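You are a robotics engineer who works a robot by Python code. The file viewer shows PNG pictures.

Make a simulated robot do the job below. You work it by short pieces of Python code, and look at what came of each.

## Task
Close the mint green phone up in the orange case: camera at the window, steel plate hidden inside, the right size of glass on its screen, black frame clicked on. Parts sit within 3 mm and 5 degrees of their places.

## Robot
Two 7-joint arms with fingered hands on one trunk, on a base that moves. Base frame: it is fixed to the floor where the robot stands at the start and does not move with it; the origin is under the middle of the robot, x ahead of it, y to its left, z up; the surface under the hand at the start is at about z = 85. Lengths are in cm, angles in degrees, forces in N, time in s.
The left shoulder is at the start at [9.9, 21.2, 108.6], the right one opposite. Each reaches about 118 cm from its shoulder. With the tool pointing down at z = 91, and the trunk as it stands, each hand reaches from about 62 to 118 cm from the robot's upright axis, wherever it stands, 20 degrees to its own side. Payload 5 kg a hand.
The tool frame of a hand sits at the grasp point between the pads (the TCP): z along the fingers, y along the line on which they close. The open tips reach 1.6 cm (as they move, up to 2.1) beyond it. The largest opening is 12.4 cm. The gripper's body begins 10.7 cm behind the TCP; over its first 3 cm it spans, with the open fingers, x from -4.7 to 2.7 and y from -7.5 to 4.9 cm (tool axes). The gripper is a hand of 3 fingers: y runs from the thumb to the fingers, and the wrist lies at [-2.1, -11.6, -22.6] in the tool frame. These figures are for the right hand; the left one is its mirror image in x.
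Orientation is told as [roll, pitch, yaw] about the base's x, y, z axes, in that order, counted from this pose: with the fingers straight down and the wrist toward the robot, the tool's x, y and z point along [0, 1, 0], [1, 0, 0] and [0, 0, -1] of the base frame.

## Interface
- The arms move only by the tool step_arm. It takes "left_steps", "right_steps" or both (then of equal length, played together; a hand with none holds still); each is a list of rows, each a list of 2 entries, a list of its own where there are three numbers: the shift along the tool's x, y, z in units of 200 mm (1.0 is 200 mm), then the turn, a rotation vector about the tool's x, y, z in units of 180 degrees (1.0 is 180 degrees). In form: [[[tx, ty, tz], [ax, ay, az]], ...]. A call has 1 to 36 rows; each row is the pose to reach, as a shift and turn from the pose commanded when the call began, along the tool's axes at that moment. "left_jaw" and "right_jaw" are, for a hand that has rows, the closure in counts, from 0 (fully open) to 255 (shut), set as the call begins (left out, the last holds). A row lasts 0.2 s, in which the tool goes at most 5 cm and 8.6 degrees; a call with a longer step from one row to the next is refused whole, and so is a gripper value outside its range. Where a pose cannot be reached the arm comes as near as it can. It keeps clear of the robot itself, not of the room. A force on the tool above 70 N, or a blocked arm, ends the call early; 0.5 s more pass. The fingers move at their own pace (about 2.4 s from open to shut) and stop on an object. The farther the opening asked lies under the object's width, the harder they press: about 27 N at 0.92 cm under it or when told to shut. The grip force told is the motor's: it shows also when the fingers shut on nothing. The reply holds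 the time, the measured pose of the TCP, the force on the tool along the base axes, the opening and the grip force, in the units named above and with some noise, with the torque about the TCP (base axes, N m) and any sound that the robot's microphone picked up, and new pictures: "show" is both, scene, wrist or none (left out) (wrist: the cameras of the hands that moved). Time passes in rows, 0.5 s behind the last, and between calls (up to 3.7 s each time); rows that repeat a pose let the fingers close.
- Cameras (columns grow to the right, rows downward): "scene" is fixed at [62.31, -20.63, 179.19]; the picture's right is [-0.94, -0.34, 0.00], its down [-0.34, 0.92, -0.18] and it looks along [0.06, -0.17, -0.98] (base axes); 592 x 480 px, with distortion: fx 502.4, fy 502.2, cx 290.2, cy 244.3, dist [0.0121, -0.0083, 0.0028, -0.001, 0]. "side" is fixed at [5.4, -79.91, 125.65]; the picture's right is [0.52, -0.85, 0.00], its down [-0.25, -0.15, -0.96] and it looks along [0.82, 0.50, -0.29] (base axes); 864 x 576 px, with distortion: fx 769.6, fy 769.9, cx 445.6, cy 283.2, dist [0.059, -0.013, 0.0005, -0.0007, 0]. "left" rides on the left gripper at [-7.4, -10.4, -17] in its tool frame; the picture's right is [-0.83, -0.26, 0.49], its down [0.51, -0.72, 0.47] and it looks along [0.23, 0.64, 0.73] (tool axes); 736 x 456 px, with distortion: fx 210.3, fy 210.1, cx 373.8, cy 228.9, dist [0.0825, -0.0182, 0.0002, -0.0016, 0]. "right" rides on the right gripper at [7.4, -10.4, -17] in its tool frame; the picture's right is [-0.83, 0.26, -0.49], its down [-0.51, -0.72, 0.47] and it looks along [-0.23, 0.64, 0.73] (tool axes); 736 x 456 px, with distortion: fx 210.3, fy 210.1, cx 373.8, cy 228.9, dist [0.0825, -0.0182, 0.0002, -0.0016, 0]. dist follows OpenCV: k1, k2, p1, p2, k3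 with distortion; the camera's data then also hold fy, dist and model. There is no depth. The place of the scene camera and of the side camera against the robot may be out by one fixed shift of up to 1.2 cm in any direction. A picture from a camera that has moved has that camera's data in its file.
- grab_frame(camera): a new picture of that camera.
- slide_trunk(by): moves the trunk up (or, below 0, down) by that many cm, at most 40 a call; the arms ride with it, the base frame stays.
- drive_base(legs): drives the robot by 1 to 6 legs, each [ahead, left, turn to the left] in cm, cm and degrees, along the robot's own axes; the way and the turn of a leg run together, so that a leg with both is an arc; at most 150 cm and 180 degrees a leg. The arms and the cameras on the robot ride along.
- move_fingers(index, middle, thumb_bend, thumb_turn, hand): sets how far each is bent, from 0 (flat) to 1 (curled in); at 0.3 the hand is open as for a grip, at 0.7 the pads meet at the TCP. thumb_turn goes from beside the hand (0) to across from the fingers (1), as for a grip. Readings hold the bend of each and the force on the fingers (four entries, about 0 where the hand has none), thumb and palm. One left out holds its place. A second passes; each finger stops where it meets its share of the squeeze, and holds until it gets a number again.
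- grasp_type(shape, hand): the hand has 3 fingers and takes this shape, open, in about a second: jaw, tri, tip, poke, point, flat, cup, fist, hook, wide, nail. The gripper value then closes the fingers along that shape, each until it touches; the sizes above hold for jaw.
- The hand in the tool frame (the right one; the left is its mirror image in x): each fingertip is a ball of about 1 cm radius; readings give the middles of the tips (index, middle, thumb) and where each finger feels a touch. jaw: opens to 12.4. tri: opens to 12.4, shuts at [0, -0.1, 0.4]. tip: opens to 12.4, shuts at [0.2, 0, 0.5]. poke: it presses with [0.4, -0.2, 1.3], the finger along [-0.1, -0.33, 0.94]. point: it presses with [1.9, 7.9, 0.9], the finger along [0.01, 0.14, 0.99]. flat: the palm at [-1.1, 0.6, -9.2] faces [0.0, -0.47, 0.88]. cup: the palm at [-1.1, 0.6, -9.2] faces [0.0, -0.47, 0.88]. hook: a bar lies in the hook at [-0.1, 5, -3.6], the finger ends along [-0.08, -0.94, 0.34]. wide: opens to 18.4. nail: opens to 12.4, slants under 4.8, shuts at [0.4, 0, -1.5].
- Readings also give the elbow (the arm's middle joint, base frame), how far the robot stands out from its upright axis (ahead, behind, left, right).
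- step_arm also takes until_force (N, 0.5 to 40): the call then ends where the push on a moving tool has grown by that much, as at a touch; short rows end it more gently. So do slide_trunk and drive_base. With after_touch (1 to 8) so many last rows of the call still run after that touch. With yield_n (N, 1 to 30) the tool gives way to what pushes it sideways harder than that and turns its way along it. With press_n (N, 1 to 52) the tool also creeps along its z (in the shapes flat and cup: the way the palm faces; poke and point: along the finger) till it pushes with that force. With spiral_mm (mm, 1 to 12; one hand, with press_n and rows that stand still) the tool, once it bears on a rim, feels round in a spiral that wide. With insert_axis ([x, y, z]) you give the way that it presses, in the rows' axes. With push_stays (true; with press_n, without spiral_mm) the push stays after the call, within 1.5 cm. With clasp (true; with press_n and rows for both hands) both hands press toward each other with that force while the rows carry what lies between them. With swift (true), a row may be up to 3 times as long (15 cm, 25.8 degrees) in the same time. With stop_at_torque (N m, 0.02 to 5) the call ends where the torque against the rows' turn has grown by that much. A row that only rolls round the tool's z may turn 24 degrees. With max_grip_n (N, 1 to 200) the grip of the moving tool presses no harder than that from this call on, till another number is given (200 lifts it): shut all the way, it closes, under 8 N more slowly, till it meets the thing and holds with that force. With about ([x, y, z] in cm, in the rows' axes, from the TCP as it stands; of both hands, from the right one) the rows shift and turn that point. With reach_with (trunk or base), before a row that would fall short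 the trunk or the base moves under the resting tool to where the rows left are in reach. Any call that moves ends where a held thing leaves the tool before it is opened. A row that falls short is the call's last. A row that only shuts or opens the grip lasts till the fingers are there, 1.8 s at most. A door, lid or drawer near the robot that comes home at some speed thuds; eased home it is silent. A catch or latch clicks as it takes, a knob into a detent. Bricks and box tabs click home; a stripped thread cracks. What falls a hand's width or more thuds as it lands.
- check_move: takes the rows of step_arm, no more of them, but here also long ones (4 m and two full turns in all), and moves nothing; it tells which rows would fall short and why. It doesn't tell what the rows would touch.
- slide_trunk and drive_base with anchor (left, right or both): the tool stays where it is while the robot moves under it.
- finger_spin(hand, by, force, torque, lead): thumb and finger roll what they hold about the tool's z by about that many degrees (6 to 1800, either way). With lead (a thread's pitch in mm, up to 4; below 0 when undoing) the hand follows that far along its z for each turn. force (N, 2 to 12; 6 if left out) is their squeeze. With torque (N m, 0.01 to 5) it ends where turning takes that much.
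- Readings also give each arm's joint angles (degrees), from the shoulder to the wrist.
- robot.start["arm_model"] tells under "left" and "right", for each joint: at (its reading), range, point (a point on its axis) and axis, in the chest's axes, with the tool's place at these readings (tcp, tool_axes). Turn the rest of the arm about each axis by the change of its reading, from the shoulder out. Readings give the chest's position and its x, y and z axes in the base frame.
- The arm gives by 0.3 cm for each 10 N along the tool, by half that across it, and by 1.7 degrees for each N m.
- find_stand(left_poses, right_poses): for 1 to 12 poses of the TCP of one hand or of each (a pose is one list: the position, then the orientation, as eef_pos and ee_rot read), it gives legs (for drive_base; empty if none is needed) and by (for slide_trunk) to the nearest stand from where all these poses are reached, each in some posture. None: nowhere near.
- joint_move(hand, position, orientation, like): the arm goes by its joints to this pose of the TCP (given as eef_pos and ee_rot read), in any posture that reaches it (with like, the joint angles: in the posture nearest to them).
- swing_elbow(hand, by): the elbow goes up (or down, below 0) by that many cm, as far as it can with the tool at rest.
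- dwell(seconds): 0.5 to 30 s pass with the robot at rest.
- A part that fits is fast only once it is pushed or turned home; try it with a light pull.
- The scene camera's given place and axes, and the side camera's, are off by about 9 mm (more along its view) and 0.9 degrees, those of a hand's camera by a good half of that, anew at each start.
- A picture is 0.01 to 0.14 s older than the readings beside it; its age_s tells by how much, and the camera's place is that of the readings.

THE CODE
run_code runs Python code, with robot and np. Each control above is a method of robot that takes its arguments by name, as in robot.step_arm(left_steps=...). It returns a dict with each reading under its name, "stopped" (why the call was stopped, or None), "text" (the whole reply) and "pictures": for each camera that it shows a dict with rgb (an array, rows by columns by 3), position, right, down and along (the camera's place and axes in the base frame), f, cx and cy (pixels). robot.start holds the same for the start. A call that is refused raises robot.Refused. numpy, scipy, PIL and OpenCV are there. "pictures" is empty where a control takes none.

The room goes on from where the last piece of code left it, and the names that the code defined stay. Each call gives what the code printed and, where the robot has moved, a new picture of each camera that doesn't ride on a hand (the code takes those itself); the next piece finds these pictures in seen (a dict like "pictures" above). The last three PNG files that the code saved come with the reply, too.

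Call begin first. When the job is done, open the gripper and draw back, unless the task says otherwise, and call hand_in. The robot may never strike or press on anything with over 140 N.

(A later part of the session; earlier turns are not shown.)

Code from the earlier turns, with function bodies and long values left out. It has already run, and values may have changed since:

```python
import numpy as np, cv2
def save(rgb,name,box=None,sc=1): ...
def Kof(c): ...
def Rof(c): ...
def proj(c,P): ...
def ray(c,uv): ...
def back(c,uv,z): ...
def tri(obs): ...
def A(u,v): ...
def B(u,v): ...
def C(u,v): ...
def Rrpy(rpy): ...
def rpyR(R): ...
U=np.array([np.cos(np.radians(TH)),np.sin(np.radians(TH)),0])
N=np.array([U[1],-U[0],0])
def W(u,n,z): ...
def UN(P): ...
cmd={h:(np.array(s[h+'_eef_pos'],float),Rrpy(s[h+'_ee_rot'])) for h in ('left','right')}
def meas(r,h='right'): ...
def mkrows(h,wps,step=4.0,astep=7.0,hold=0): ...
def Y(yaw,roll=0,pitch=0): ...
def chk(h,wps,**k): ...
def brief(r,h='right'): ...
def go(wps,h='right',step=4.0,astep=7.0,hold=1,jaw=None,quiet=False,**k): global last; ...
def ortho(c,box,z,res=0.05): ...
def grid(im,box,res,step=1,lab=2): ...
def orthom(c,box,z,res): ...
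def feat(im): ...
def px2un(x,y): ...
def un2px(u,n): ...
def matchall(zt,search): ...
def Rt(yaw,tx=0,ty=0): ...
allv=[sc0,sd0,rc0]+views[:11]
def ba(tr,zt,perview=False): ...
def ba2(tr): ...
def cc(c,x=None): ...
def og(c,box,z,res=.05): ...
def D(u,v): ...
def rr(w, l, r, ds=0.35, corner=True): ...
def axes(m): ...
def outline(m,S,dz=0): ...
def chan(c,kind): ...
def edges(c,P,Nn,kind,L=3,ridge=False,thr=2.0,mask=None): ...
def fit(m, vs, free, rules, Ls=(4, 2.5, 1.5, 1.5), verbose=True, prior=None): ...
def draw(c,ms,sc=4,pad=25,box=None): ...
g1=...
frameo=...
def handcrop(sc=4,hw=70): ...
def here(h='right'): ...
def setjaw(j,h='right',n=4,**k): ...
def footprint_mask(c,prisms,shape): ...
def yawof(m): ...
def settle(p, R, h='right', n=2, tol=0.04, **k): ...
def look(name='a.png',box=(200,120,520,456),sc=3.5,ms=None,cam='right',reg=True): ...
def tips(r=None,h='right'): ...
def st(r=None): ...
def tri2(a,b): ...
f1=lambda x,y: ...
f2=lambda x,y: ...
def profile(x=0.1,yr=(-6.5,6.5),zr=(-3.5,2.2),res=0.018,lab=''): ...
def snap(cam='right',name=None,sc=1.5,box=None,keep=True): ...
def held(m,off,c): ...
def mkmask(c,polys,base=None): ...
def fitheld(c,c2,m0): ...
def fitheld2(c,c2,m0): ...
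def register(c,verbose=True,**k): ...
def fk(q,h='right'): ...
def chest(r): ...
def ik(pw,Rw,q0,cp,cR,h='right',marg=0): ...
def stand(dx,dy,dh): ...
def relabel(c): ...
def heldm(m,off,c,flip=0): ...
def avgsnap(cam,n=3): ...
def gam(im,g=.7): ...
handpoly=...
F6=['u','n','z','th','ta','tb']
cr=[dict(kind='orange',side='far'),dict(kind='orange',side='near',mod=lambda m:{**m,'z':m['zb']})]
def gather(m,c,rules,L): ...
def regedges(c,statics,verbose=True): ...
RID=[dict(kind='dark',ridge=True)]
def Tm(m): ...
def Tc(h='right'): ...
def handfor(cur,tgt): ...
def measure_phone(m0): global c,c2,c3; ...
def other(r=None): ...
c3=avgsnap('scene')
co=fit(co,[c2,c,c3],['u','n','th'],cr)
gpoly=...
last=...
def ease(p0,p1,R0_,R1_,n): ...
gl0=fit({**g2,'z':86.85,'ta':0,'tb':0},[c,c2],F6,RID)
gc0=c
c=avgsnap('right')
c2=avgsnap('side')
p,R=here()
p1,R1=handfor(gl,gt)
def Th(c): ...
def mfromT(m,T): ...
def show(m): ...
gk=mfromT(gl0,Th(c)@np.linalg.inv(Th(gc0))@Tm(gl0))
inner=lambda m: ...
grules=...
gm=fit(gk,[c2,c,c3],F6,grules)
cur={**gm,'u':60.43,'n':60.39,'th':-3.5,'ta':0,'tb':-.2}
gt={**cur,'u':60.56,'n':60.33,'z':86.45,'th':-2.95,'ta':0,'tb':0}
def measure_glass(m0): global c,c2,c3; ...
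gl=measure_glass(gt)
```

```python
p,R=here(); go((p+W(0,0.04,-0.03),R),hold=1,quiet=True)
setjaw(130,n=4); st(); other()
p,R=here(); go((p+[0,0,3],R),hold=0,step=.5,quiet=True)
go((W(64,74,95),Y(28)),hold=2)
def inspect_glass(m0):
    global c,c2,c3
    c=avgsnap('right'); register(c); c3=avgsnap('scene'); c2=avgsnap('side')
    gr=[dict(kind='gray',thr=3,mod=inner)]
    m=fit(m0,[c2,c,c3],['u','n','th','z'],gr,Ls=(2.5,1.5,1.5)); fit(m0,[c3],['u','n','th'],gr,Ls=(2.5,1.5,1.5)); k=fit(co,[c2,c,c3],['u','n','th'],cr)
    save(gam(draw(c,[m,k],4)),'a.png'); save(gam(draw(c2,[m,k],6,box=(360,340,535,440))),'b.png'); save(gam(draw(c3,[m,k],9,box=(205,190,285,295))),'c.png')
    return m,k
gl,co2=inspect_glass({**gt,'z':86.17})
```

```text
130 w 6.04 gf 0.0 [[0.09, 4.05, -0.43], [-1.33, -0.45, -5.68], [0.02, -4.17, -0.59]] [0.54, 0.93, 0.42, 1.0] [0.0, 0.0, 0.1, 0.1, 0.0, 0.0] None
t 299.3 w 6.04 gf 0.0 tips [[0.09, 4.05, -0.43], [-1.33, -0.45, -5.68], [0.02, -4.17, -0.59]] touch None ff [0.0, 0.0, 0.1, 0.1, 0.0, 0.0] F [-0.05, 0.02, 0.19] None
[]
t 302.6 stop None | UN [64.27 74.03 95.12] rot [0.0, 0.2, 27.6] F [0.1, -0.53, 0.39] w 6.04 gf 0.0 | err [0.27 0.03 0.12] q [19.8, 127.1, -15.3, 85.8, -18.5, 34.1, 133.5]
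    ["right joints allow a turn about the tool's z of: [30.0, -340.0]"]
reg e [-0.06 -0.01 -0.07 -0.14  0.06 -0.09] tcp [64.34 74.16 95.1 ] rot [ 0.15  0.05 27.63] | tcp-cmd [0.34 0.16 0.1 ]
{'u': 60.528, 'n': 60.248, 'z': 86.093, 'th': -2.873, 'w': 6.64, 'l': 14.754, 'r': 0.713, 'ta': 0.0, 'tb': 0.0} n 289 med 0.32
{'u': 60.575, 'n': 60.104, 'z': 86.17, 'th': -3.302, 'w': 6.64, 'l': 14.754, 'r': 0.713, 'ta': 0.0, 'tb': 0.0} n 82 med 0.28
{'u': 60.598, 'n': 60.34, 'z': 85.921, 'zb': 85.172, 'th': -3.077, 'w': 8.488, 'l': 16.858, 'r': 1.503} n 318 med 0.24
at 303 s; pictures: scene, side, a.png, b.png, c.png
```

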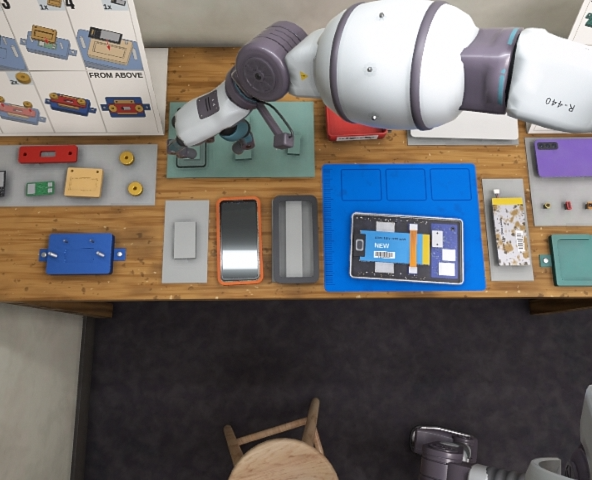

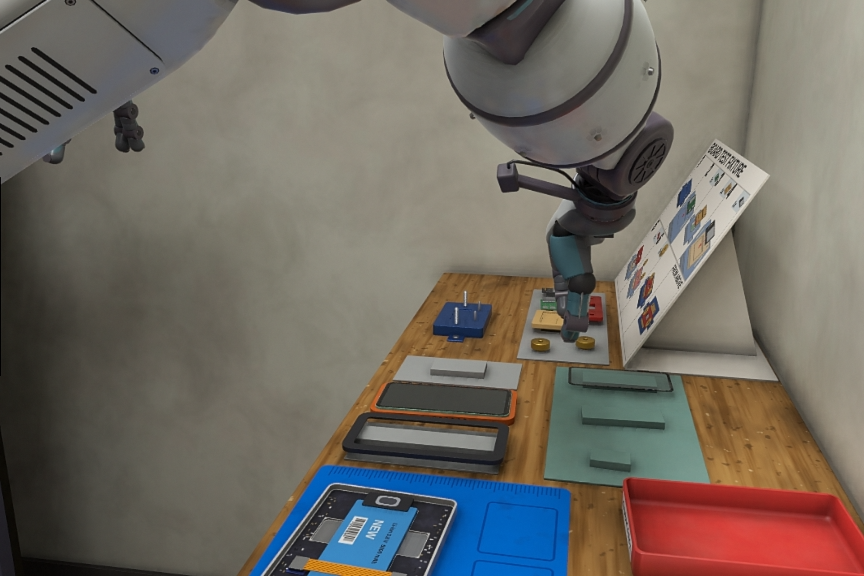

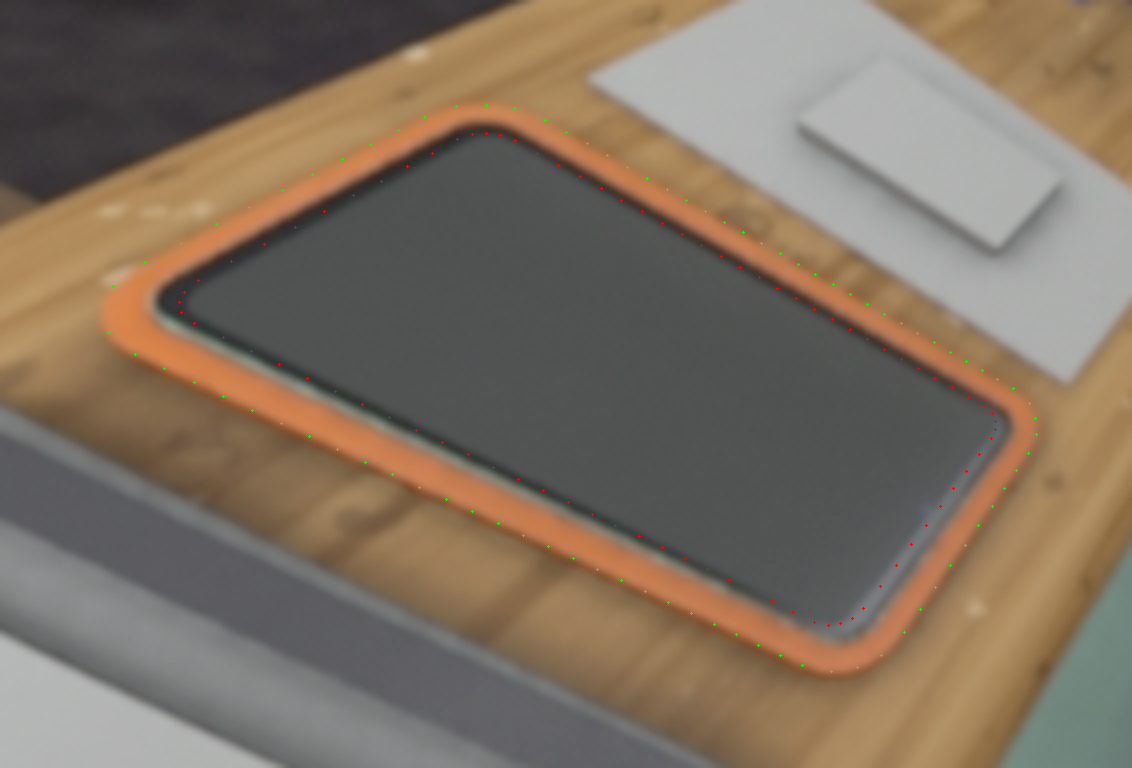

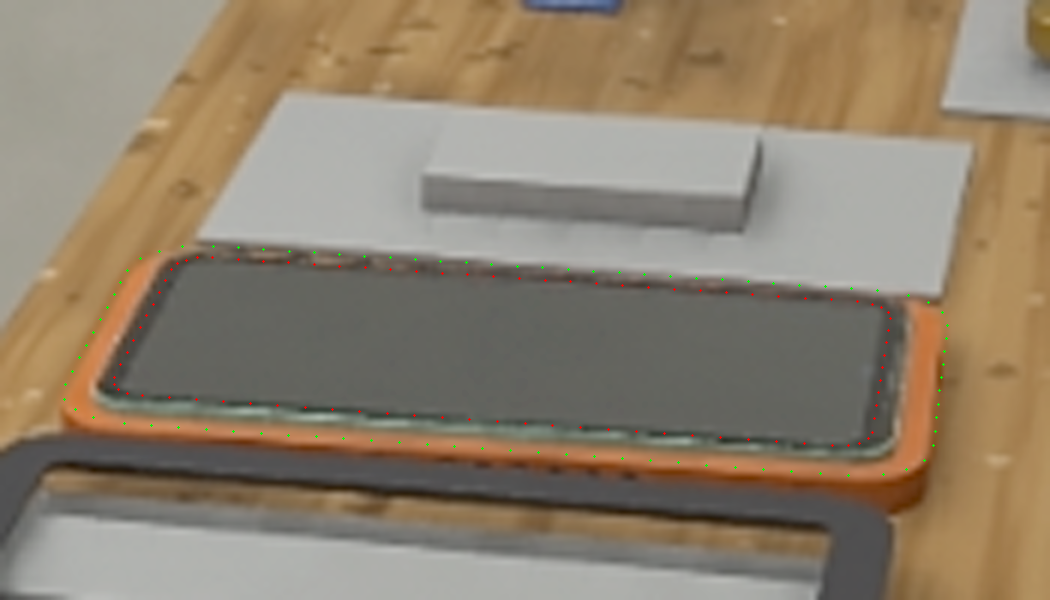

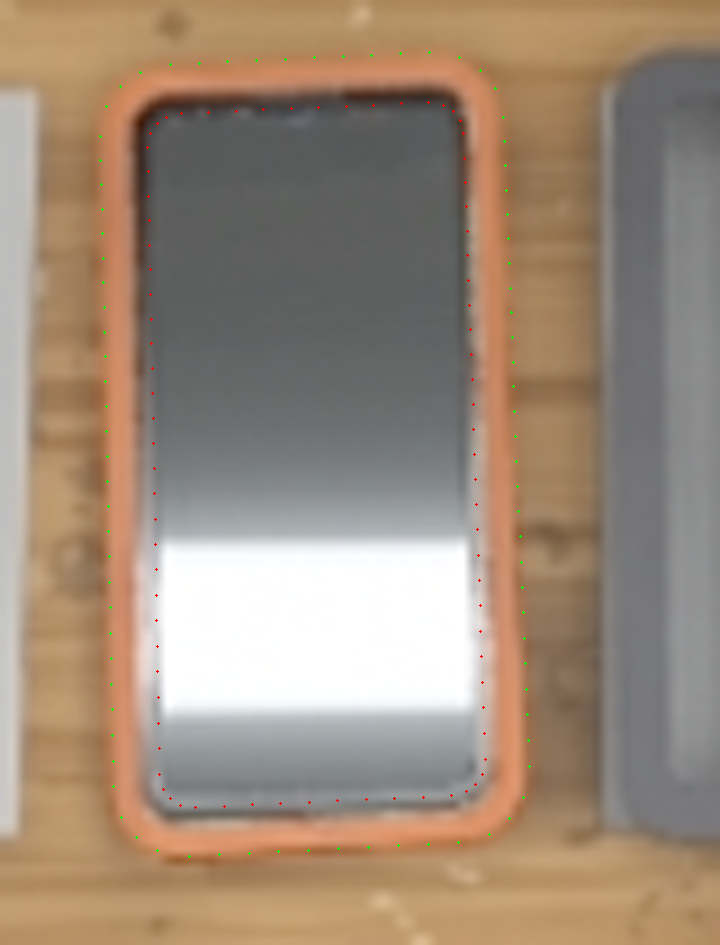

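```python
co=co2; vs1=[c,c2,c3]
robot.grasp_type(shape='jaw',hand='right')
go((W(54,70,94),Y(22)),hold=2); c=avgsnap('right'); register(c); vs1.append(c); relabel(c)
frules=[dict(kind='nred',side='far',thr=3,cams=['right','scene']),dict(kind='nred',side='near',thr=3,mod=lambda m:{**m,'z':m['zb']},cams=['right','scene','side']),
        dict(kind='nred',side='far',thr=3,cams=['side'],sel=lambda S,P:np.abs(S[:,3])>.5)]
fr0=fit({**frameo,'zb':86.22},[v for v in allv],['u','n','th','z','zb','w','l'],frules)
fr=fit({**fr0,'u':50.1},vs1,['u','n','th'],frules)
bm=fit(dict(u=28,n=63.3,z=85.3,th=-.3,w=33.6,l=25,r=.8),allv,['u','n','z','w','l','th'],[dict(kind='blue',side='far',thr=4)])
save(gam(draw(c,[fr,{**fr,'z':fr['zb']}],4)),'a.png'); save(gam(draw(c2,[fr,{**fr,'z':fr['zb']}],7,box=(330,400,525,485))),'b.png'); save(gam(draw(c3,[fr,co],8,box=(205,185,345,300))),'c.png')
```

```text
t 305.4 stop None | UN [54.05 69.92 94.34] rot [0.0, 0.3, 21.9] F [-0.82, 0.39, -0.18] w 11.54 gf 0.0 | err [ 0.05 -0.08  0.34] q [36.5, 132.4, -33.2, 104.9, -19.4, 23.4, 137.8]
    ["right joints allow a turn about the tool's z of: [20.0, -350.0]"]
reg e [-0.06  0.05  0.06 -0.12 -0.03 -0.  ] tcp [54.14 70.01 94.22] rot [ 0.17  0.15 21.86] | tcp-cmd [0.14 0.01 0.22]
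{'u': 50.361, 'n': 60.492, 'z': 86.633, 'th': -0.775, 'w': 8.406, 'l': 16.816, 'r': 1.383, 'zb': 86.335} n 1127 med 0.28
{'u': 49.972, 'n': 60.463, 'z': 86.633, 'th': -1.357, 'w': 8.406, 'l': 16.816, 'r': 1.383, 'zb': 86.335} n 314 med 0.36
{'u': 27.923, 'n': 63.413, 'z': 85.203, 'th': -0.73, 'w': 33.746, 'l': 24.971, 'r': 0.8} n 1013 med 0.29
at 308 s; pictures: scene, side, a.png, b.png, c.png
```

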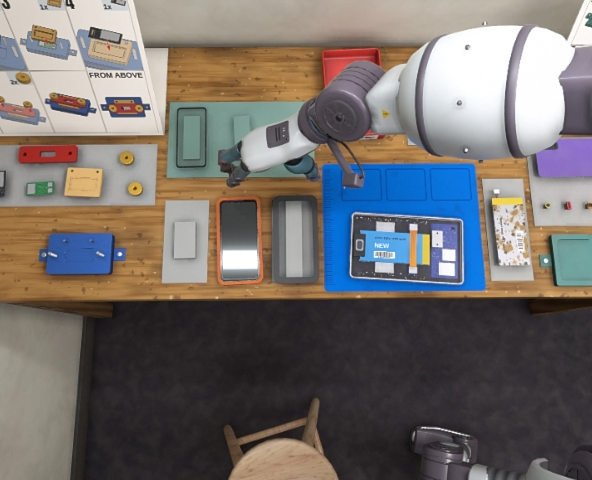

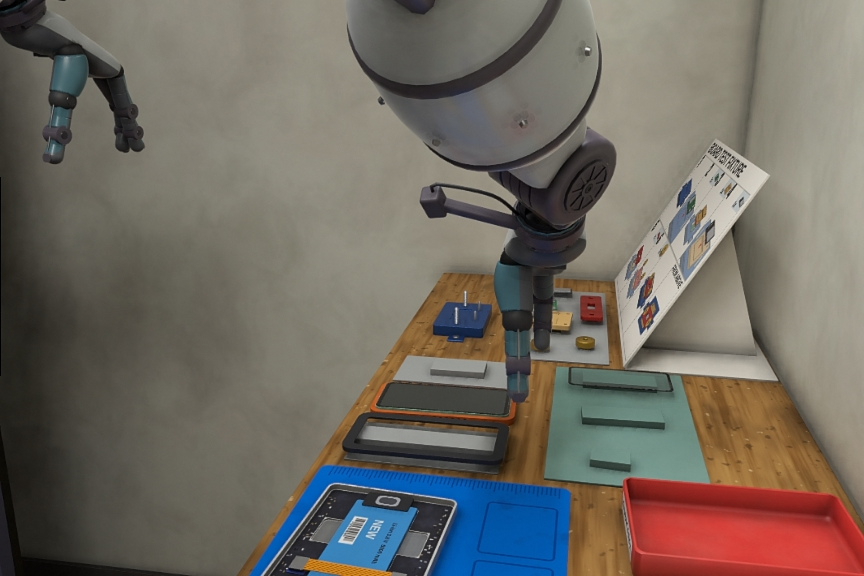

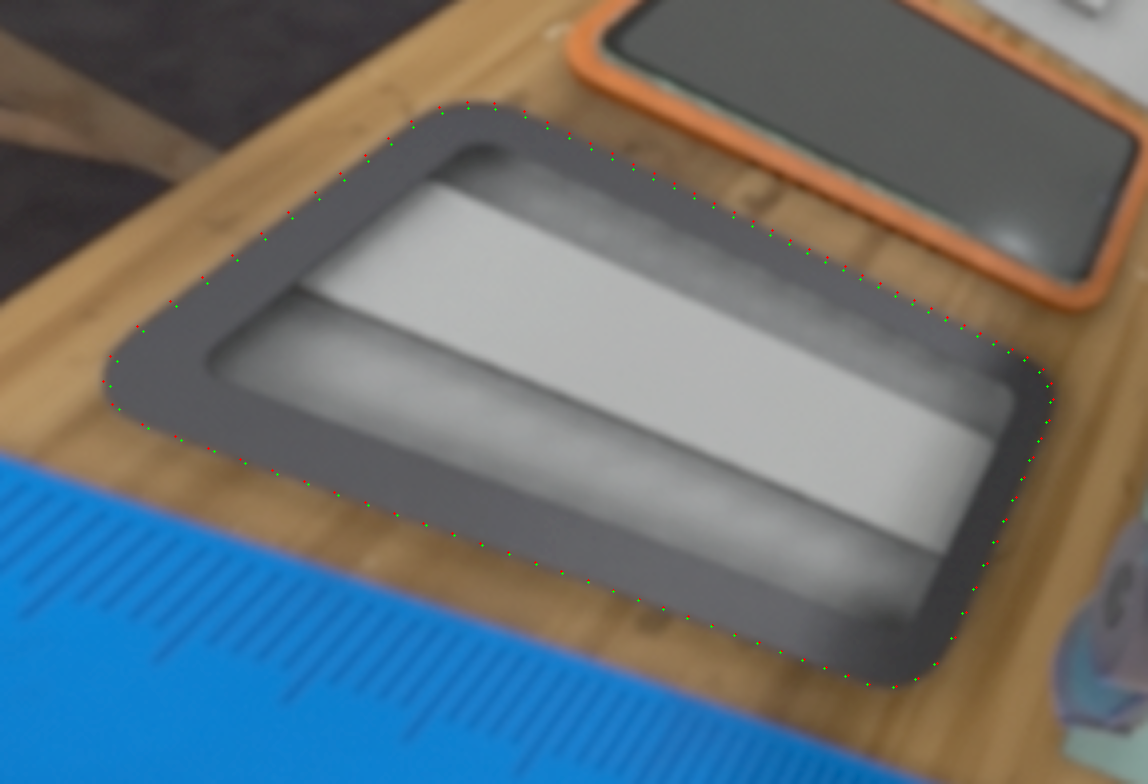

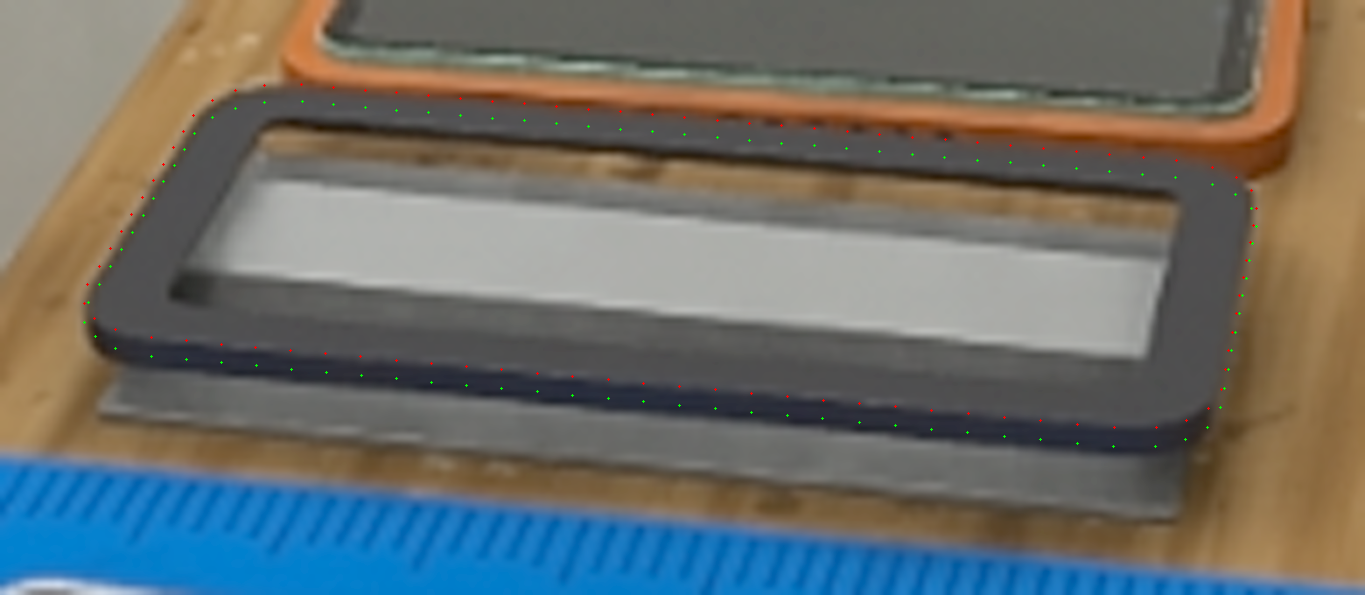

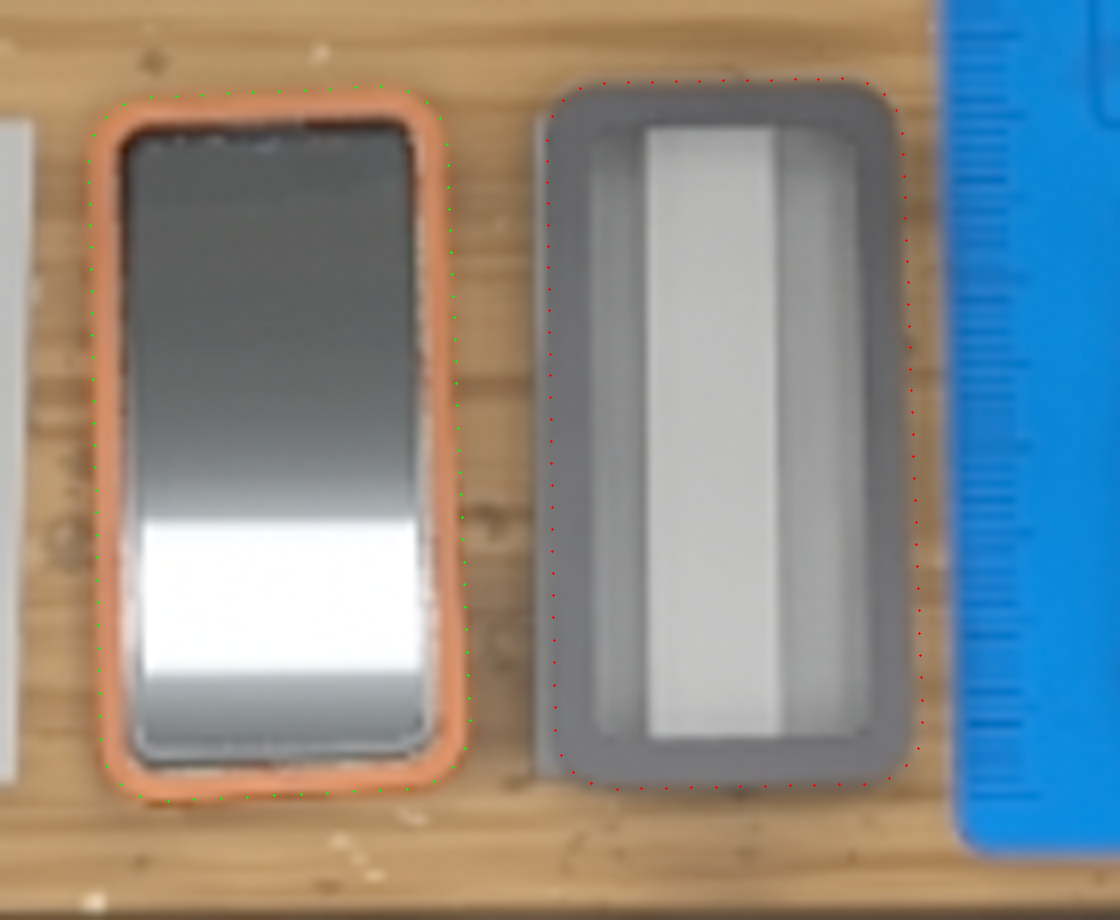

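```python
import inspect
c=avgsnap('right'); register(c); c3=avgsnap('scene'); c2=avgsnap('side')
save(gam(draw(c,[fr,co],2,box=(0,0,736,456))),'a.png'); save(gam(draw(c2,[fr,co],4,box=(360,330,620,470))),'b.png'); save(gam(draw(c3,[fr,co],6,box=(190,170,340,300))),'c.png')
st(); print(tips())
print(handpoly)
```

```text
reg e [-0.06  0.04  0.06 -0.11 -0.03  0.  ] tcp [54.15 70.01 94.22] rot [ 0.16  0.15 21.86] | tcp-cmd [ 0. -0.  0.]
t 305.4 w 11.54 gf 0.0 tips [[0.98, 7.05, 0.3], [-1.58, 7.16, 0.54], [0.08, -7.17, 0.16]] touch None ff [0.0, 0.0, 0.0, 0.0, 0.0, 0.0] F [-0.82, 0.39, -0.18] None
[[61.07 68.74 94.  ]
 [61.25 71.29 93.76]
 [46.88 70.06 94.22]]
[(362.5, 235.0), (390.0, 252.5), (380.0, 290.0), (350.0, 297.5), (340.0, 315.0), (345.0, 337.5), (390.0, 347.5), (425.0, 335.0), (500.0, 260.0), (500.0, 140.0), (410.0, 155.0)]
at 316 s; pictures: a.png, b.png, c.png
```

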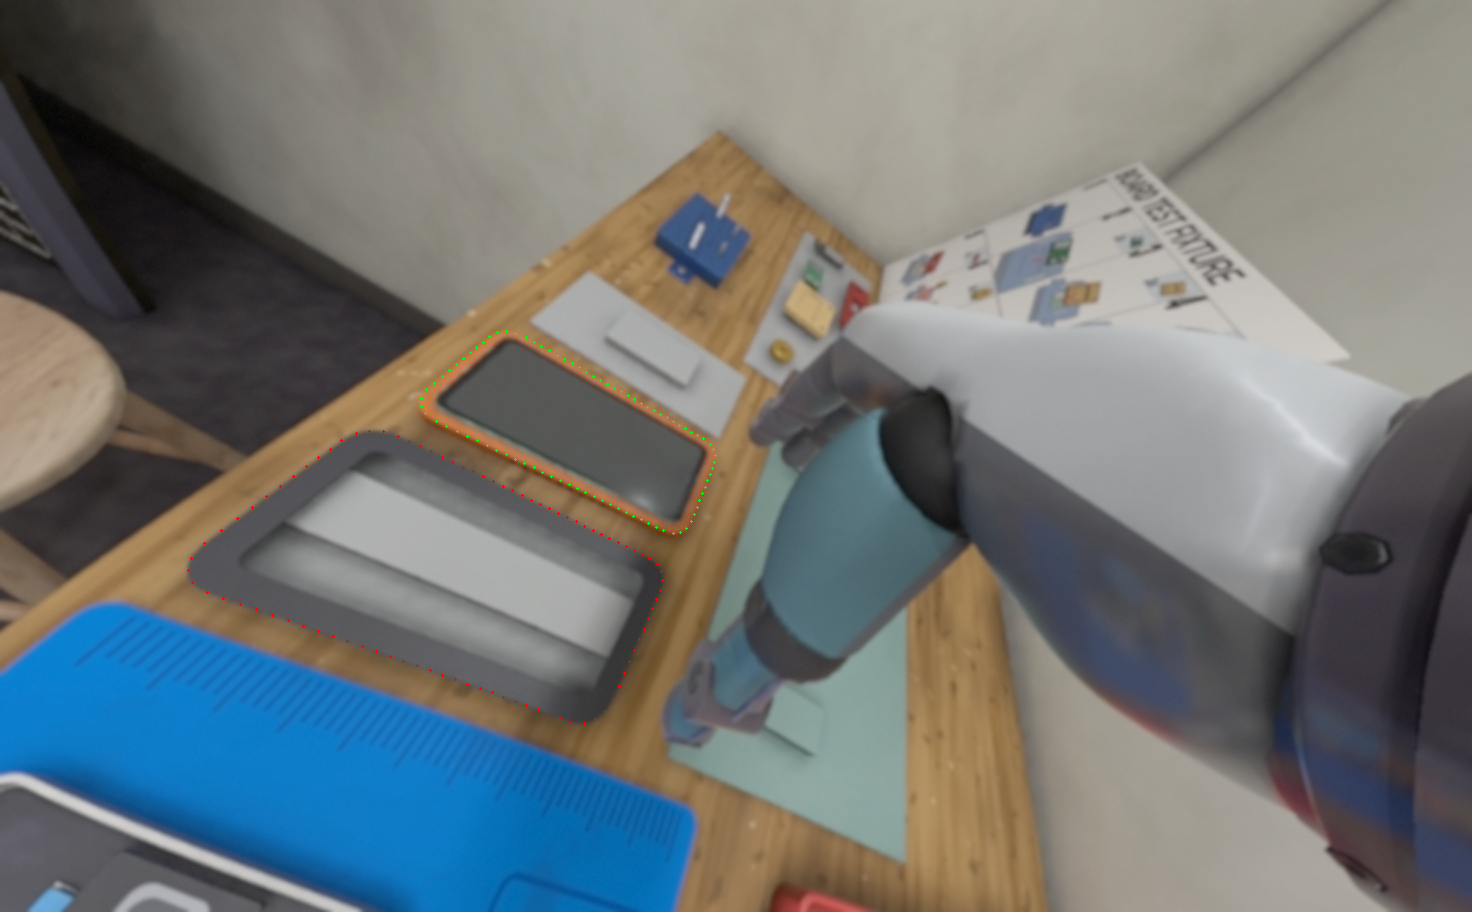

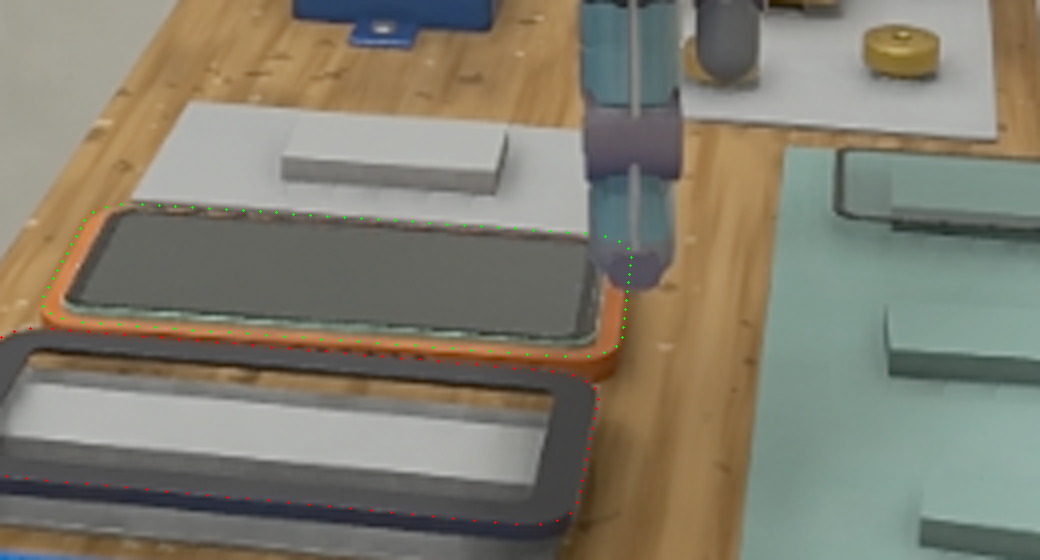

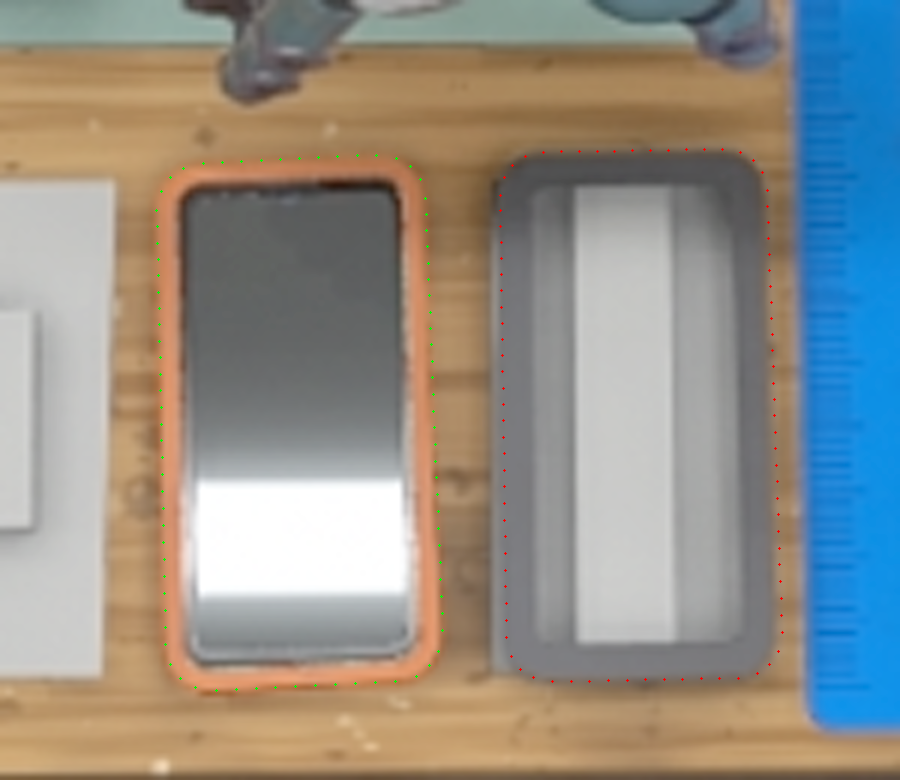

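```python
yw=yawof(fr); Rg=Y(yw); print(yw)
pg=W(fr['u'],fr['n'],90.0)-Rg@np.array([-0.15,0.05,0])
print(UN(pg)); print(chk('right',[(pg,Rg)]))
p0,R0=here()
go(ease(p0,pg+np.array([0,0,2.0]),R0,Rg,7)+ease(pg+np.array([0,0,2.0]),pg,Rg,Rg,4),hold=4,jaw=76); st(); print(tips())
c=avgsnap('right'); register(c); c2=avgsnap('side')
save(gam(draw(c,[fr,co],3,box=(150,120,520,420))),'a.png'); save(gam(draw(c2,[fr,co],5,box=(340,320,560,480))),'b.png')
```

```text
21.556649821096443
[49.92 60.31 90.  ]
every row is in reach
right fingertips at the last pose, as now bent (base frame): [[73.9, -35.9, 89.4], [74.9, -38.2, 89.3], [60.9, -41.9, 89.6]]
t 322.0 stop None | UN [49.86 60.29 89.71] rot [-0.1, 0.1, 21.5] F [0.08, -0.26, -0.08] w 8.83 gf 0.1 | err [-0.06 -0.02 -0.29] q [37.3, 137.7, -37.0, 122.1, -17.4, 8.6, 138.4]
    ["right joints allow a turn about the tool's z of: [10.0, -360.0]"]
t 322.0 w 8.83 gf 0.1 tips [[0.77, 5.23, 0.48], [-1.51, 5.35, 0.52], [0.02, -5.43, 0.4]] touch None ff [0.0, 0.0, 0.0, 0.0, 0.0, 0.0] F [0.08, -0.26, -0.08] None
[[54.36 57.53 89.21]
 [55.37 59.58 89.16]
 [44.85 62.41 89.34]]
reg e [-0.02  0.05 -0.05 -0.19 -0.37  0.03] tcp [49.87 60.25 89.69] rot [-0.18 -0.41 -0.5 ] | tcp-cmd [-0.05 -0.06 -0.31]
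at 322 s; pictures: scene, side, a.png, b.png
```

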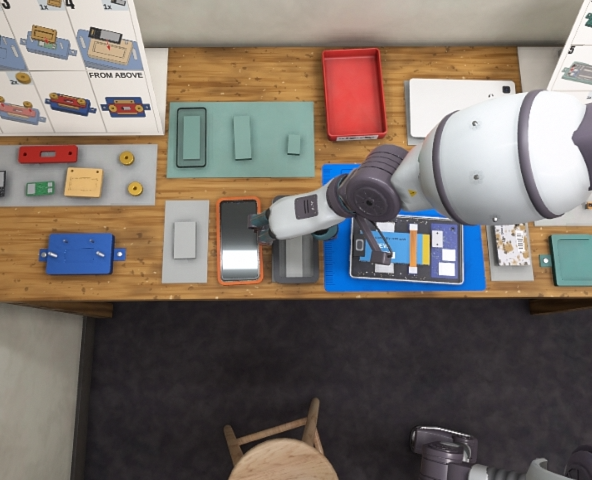

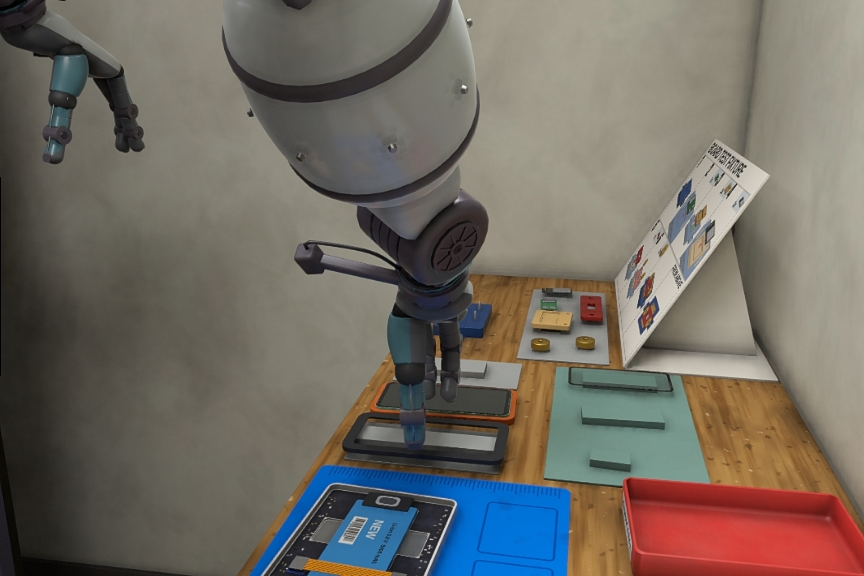

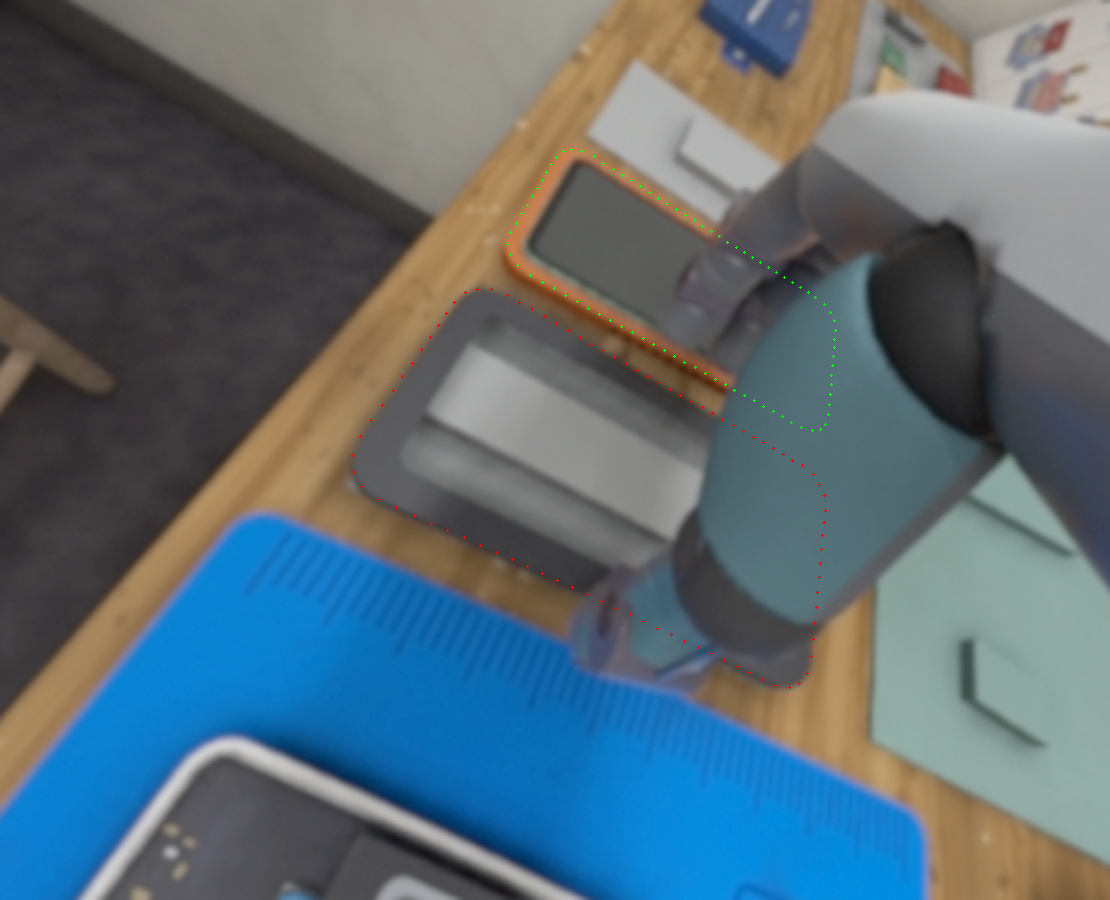

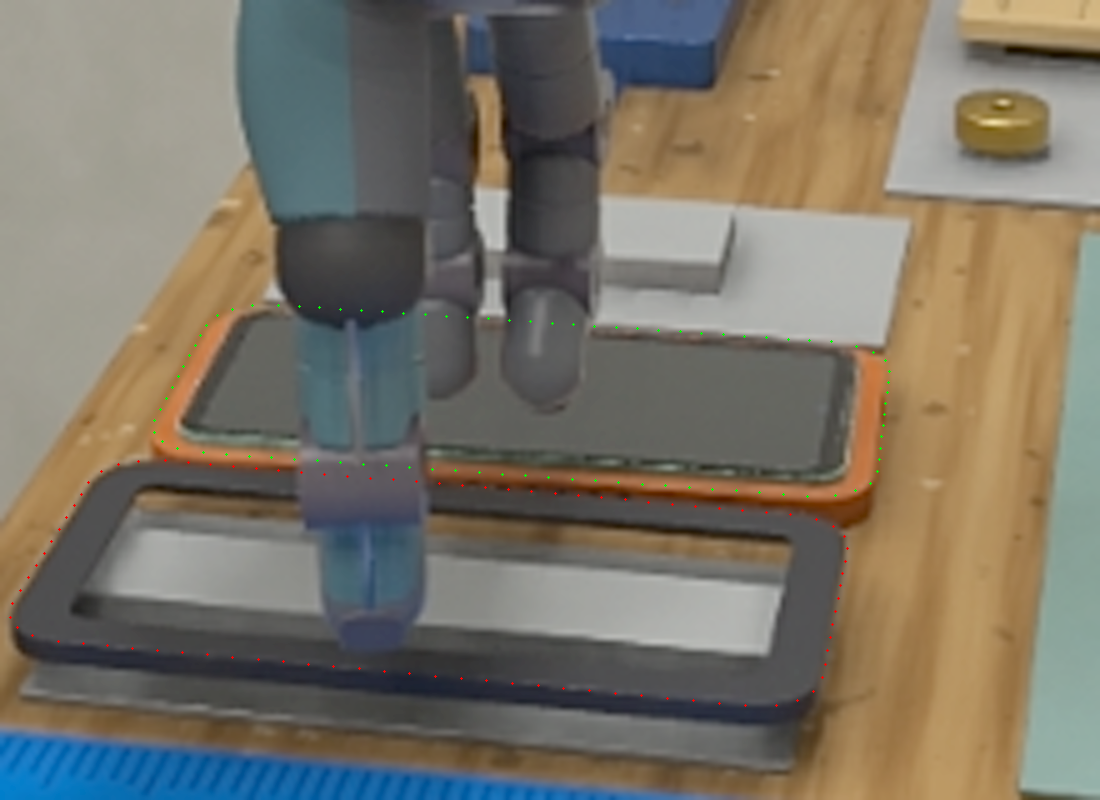

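```python
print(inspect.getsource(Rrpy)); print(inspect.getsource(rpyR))
R0=np.array([[0,1,0],[1,0,0],[0,0,-1]],float).T
import types
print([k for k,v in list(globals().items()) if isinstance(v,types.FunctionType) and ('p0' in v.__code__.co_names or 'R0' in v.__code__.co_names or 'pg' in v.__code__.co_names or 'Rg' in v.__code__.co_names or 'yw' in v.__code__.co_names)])
print(rpyR(cmd['right'][1]), rpyR(Rg)); print(tips()); register(c)
regedges(c,[(g1,RID),(co,cr)])
```

```text
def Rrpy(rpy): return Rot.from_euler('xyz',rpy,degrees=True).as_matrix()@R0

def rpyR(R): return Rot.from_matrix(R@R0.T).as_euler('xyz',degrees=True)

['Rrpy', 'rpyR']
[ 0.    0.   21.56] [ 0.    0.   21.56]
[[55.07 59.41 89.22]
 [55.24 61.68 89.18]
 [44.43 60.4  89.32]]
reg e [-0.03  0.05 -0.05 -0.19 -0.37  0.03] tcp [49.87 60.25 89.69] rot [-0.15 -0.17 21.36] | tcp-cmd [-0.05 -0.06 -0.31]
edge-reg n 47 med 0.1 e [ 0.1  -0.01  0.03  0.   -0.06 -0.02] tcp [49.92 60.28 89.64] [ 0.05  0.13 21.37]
at 322 s; pictures: none, as the robot has not moved
```

```python
pa,Ra=here()
pb=pa+W(0.2,0.05,0)-W(0,0,0); pb[2]=88.3
go(ease(pa,pb,Ra,Ra,4),hold=4); st(); print(tips())
c=avgsnap('right'); register(c); c2=avgsnap('side'); regedges(c,[(g1,RID),(co,cr)])
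print(UN(c['tcp']+np.array(last['right_fingertips'])@c['R'].T))
save(gam(draw(c,[fr,co],3,box=(150,120,520,420))),'a.png'); save(gam(draw(c2,[fr,co],5,box=(340,320,560,480))),'b.png')
```

```text
t 323.7 stop None | UN [50.12 60.3  87.91] rot [-0.1, 0.1, 21.5] F [0.26, -0.42, 0.23] w 8.83 gf 0.1 | err [ 0.   -0.07 -0.39] q [35.6, 136.4, -36.8, 121.9, -17.5, 6.9, 137.7]
    ["right joints allow a turn about the tool's z of: [20.0, -360.0]"]
t 323.7 w 8.83 gf 0.1 tips [[0.77, 5.23, 0.48], [-1.51, 5.35, 0.52], [0.02, -5.43, 0.4]] touch None ff [0.1, 0.0, 0.1, 0.1, 0.0, 0.1] F [0.26, -0.42, 0.23] None
[[55.33 59.41 87.42]
 [55.5  61.69 87.38]
 [44.69 60.4  87.52]]
reg e [-0.16  0.05 -0.08 -0.1  -0.28 -0.05] tcp [50.11 60.34 87.93] rot [-0.14 -0.17 21.36] | tcp-cmd [-0.01 -0.02 -0.37]
edge-reg n 38 med 0.09 e [-0.02 -0.    0.01  0.01  0.02  0.  ] tcp [50.18 60.38 87.9 ] [ 0.01  0.09 21.49]
[[55.4  59.49 87.41]
 [55.57 61.77 87.37]
 [44.75 60.48 87.51]]
at 324 s; pictures: scene, side, a.png, b.png
```

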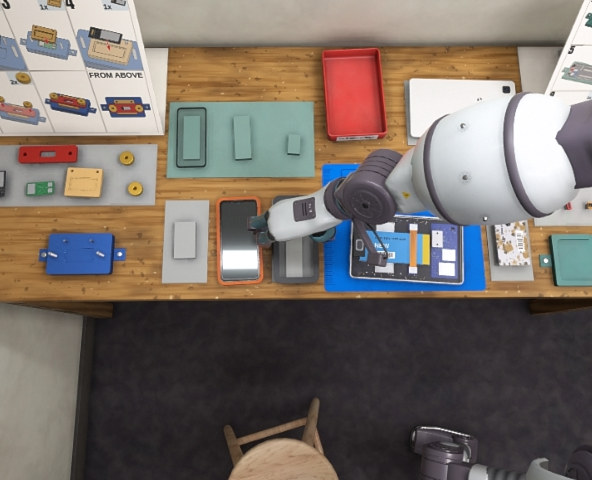

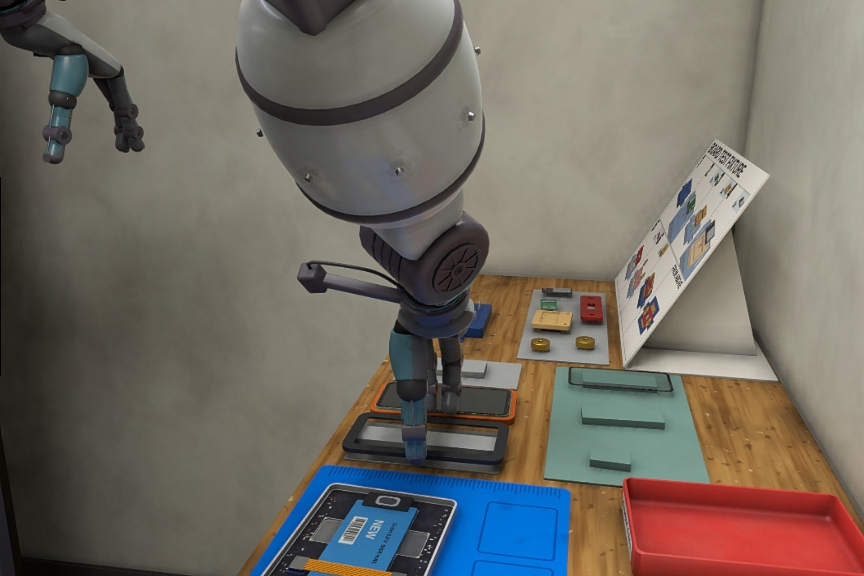

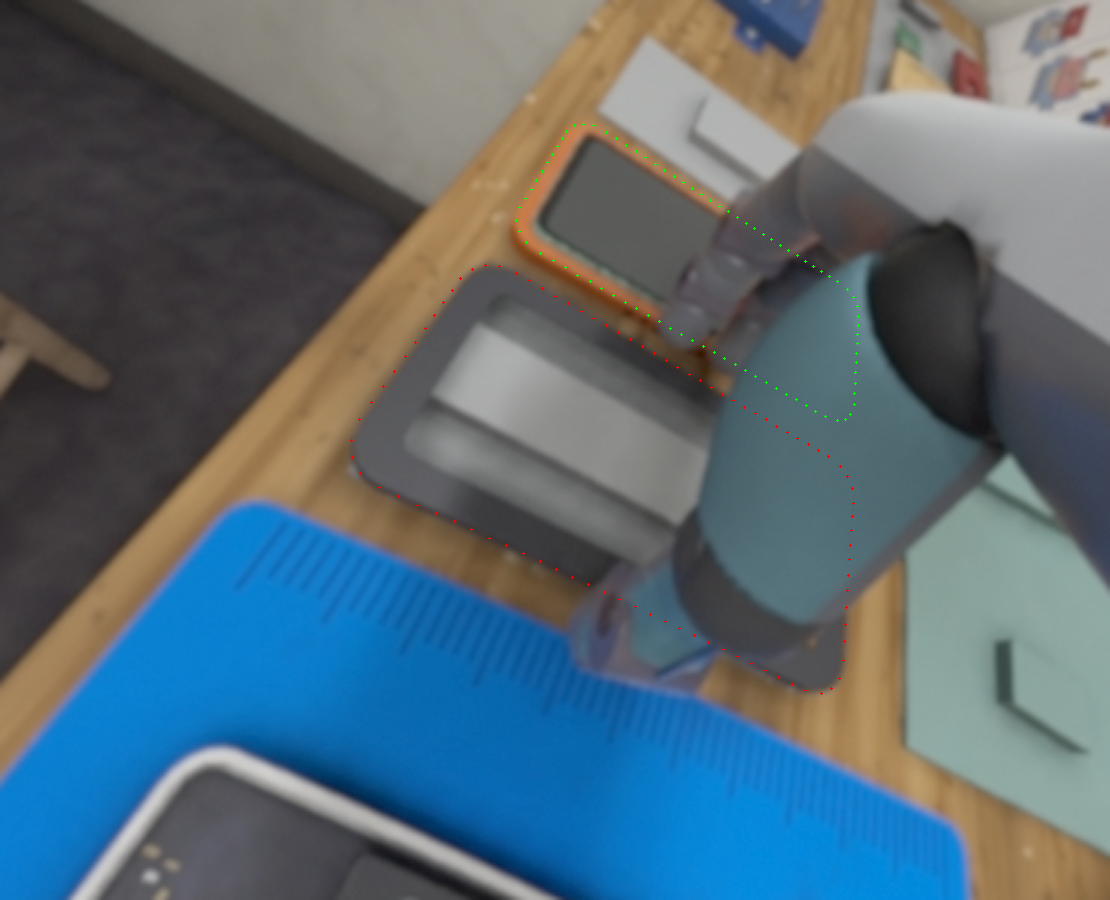

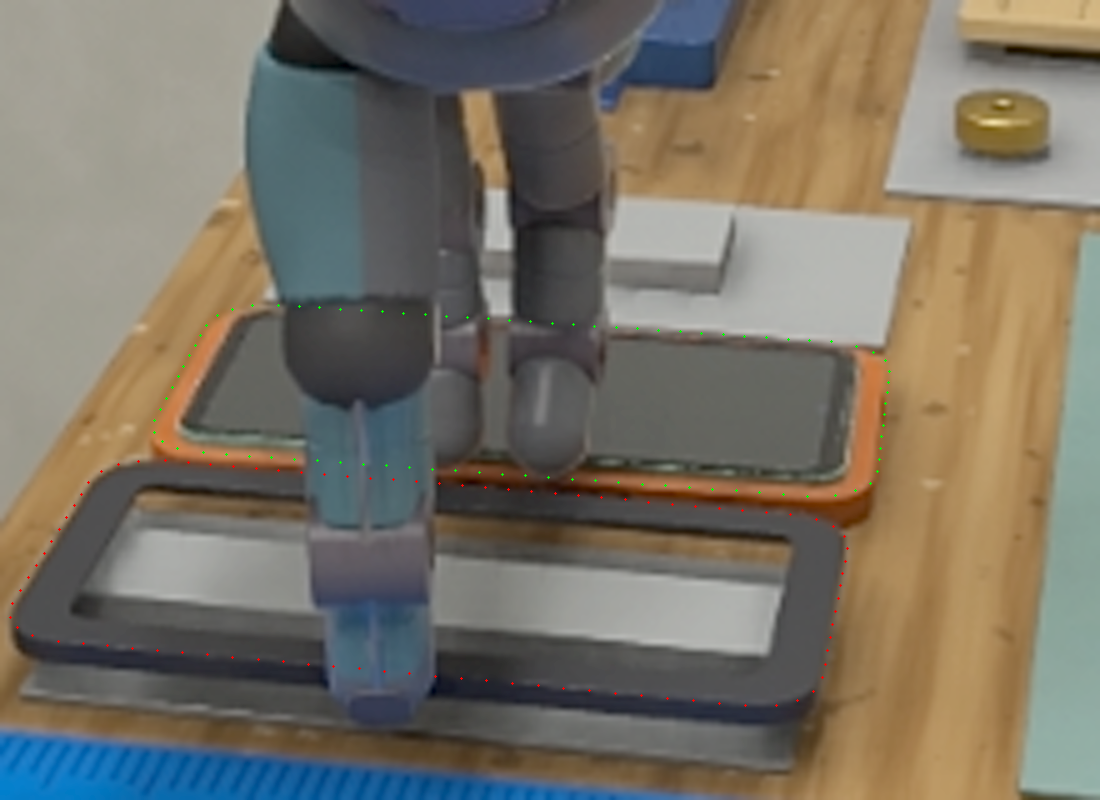

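```python
pa,Ra=here()
pb=pa+W(-0.1,0.0,0)-W(0,0,0); pb[2]=87.4
go(ease(pa,pb,Ra,Ra,5),hold=4,until_force=2.5); st(); print(tips())
c=avgsnap('right'); register(c); c2=avgsnap('side'); regedges(c,[(g1,RID),(co,cr)])
print(UN(c['tcp']+np.array(last['right_fingertips'])@c['R'].T))
save(gam(draw(c,[fr,co],3,box=(150,120,520,420))),'a.png'); save(gam(draw(c2,[fr,co],5,box=(340,320,560,480))),'b.png')
```

```text
t 325.7 stop None | UN [49.99 60.36 87.18] rot [-0.1, 0.1, 21.5] F [-0.03, 0.24, -0.2] w 8.83 gf 0.0 | err [-0.02 -0.01 -0.22] q [35.1, 135.7, -37.0, 122.1, -17.6, 6.0, 137.2]
    ["right joints allow a turn about the tool's z of: [20.0, -350.0]"]
t 325.7 w 8.83 gf 0.0 tips [[0.77, 5.23, 0.48], [-1.51, 5.35, 0.52], [0.02, -5.43, 0.4]] touch None ff [0.0, 0.0, 0.0, 0.0, 0.0, 0.0] F [-0.03, 0.24, -0.2] None
[[55.2  59.47 86.69]
 [55.38 61.74 86.65]
 [44.56 60.46 86.79]]
reg e [-0.26  0.03 -0.05 -0.08 -0.26 -0.03] tcp [49.99 60.34 87.08] rot [-0.16 -0.2  21.35] | tcp-cmd [-0.03 -0.03 -0.32]
edge-reg n 35 med 0.1 e [-0.08 -0.03 -0.01 -0.02  0.06  0.01] tcp [50.06 60.38 87.11] [ 0.02  0.03 21.51]
[[55.27 59.49 86.62]
 [55.44 61.77 86.58]
 [44.63 60.48 86.71]]
at 326 s; pictures: scene, side, a.png, b.png
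```

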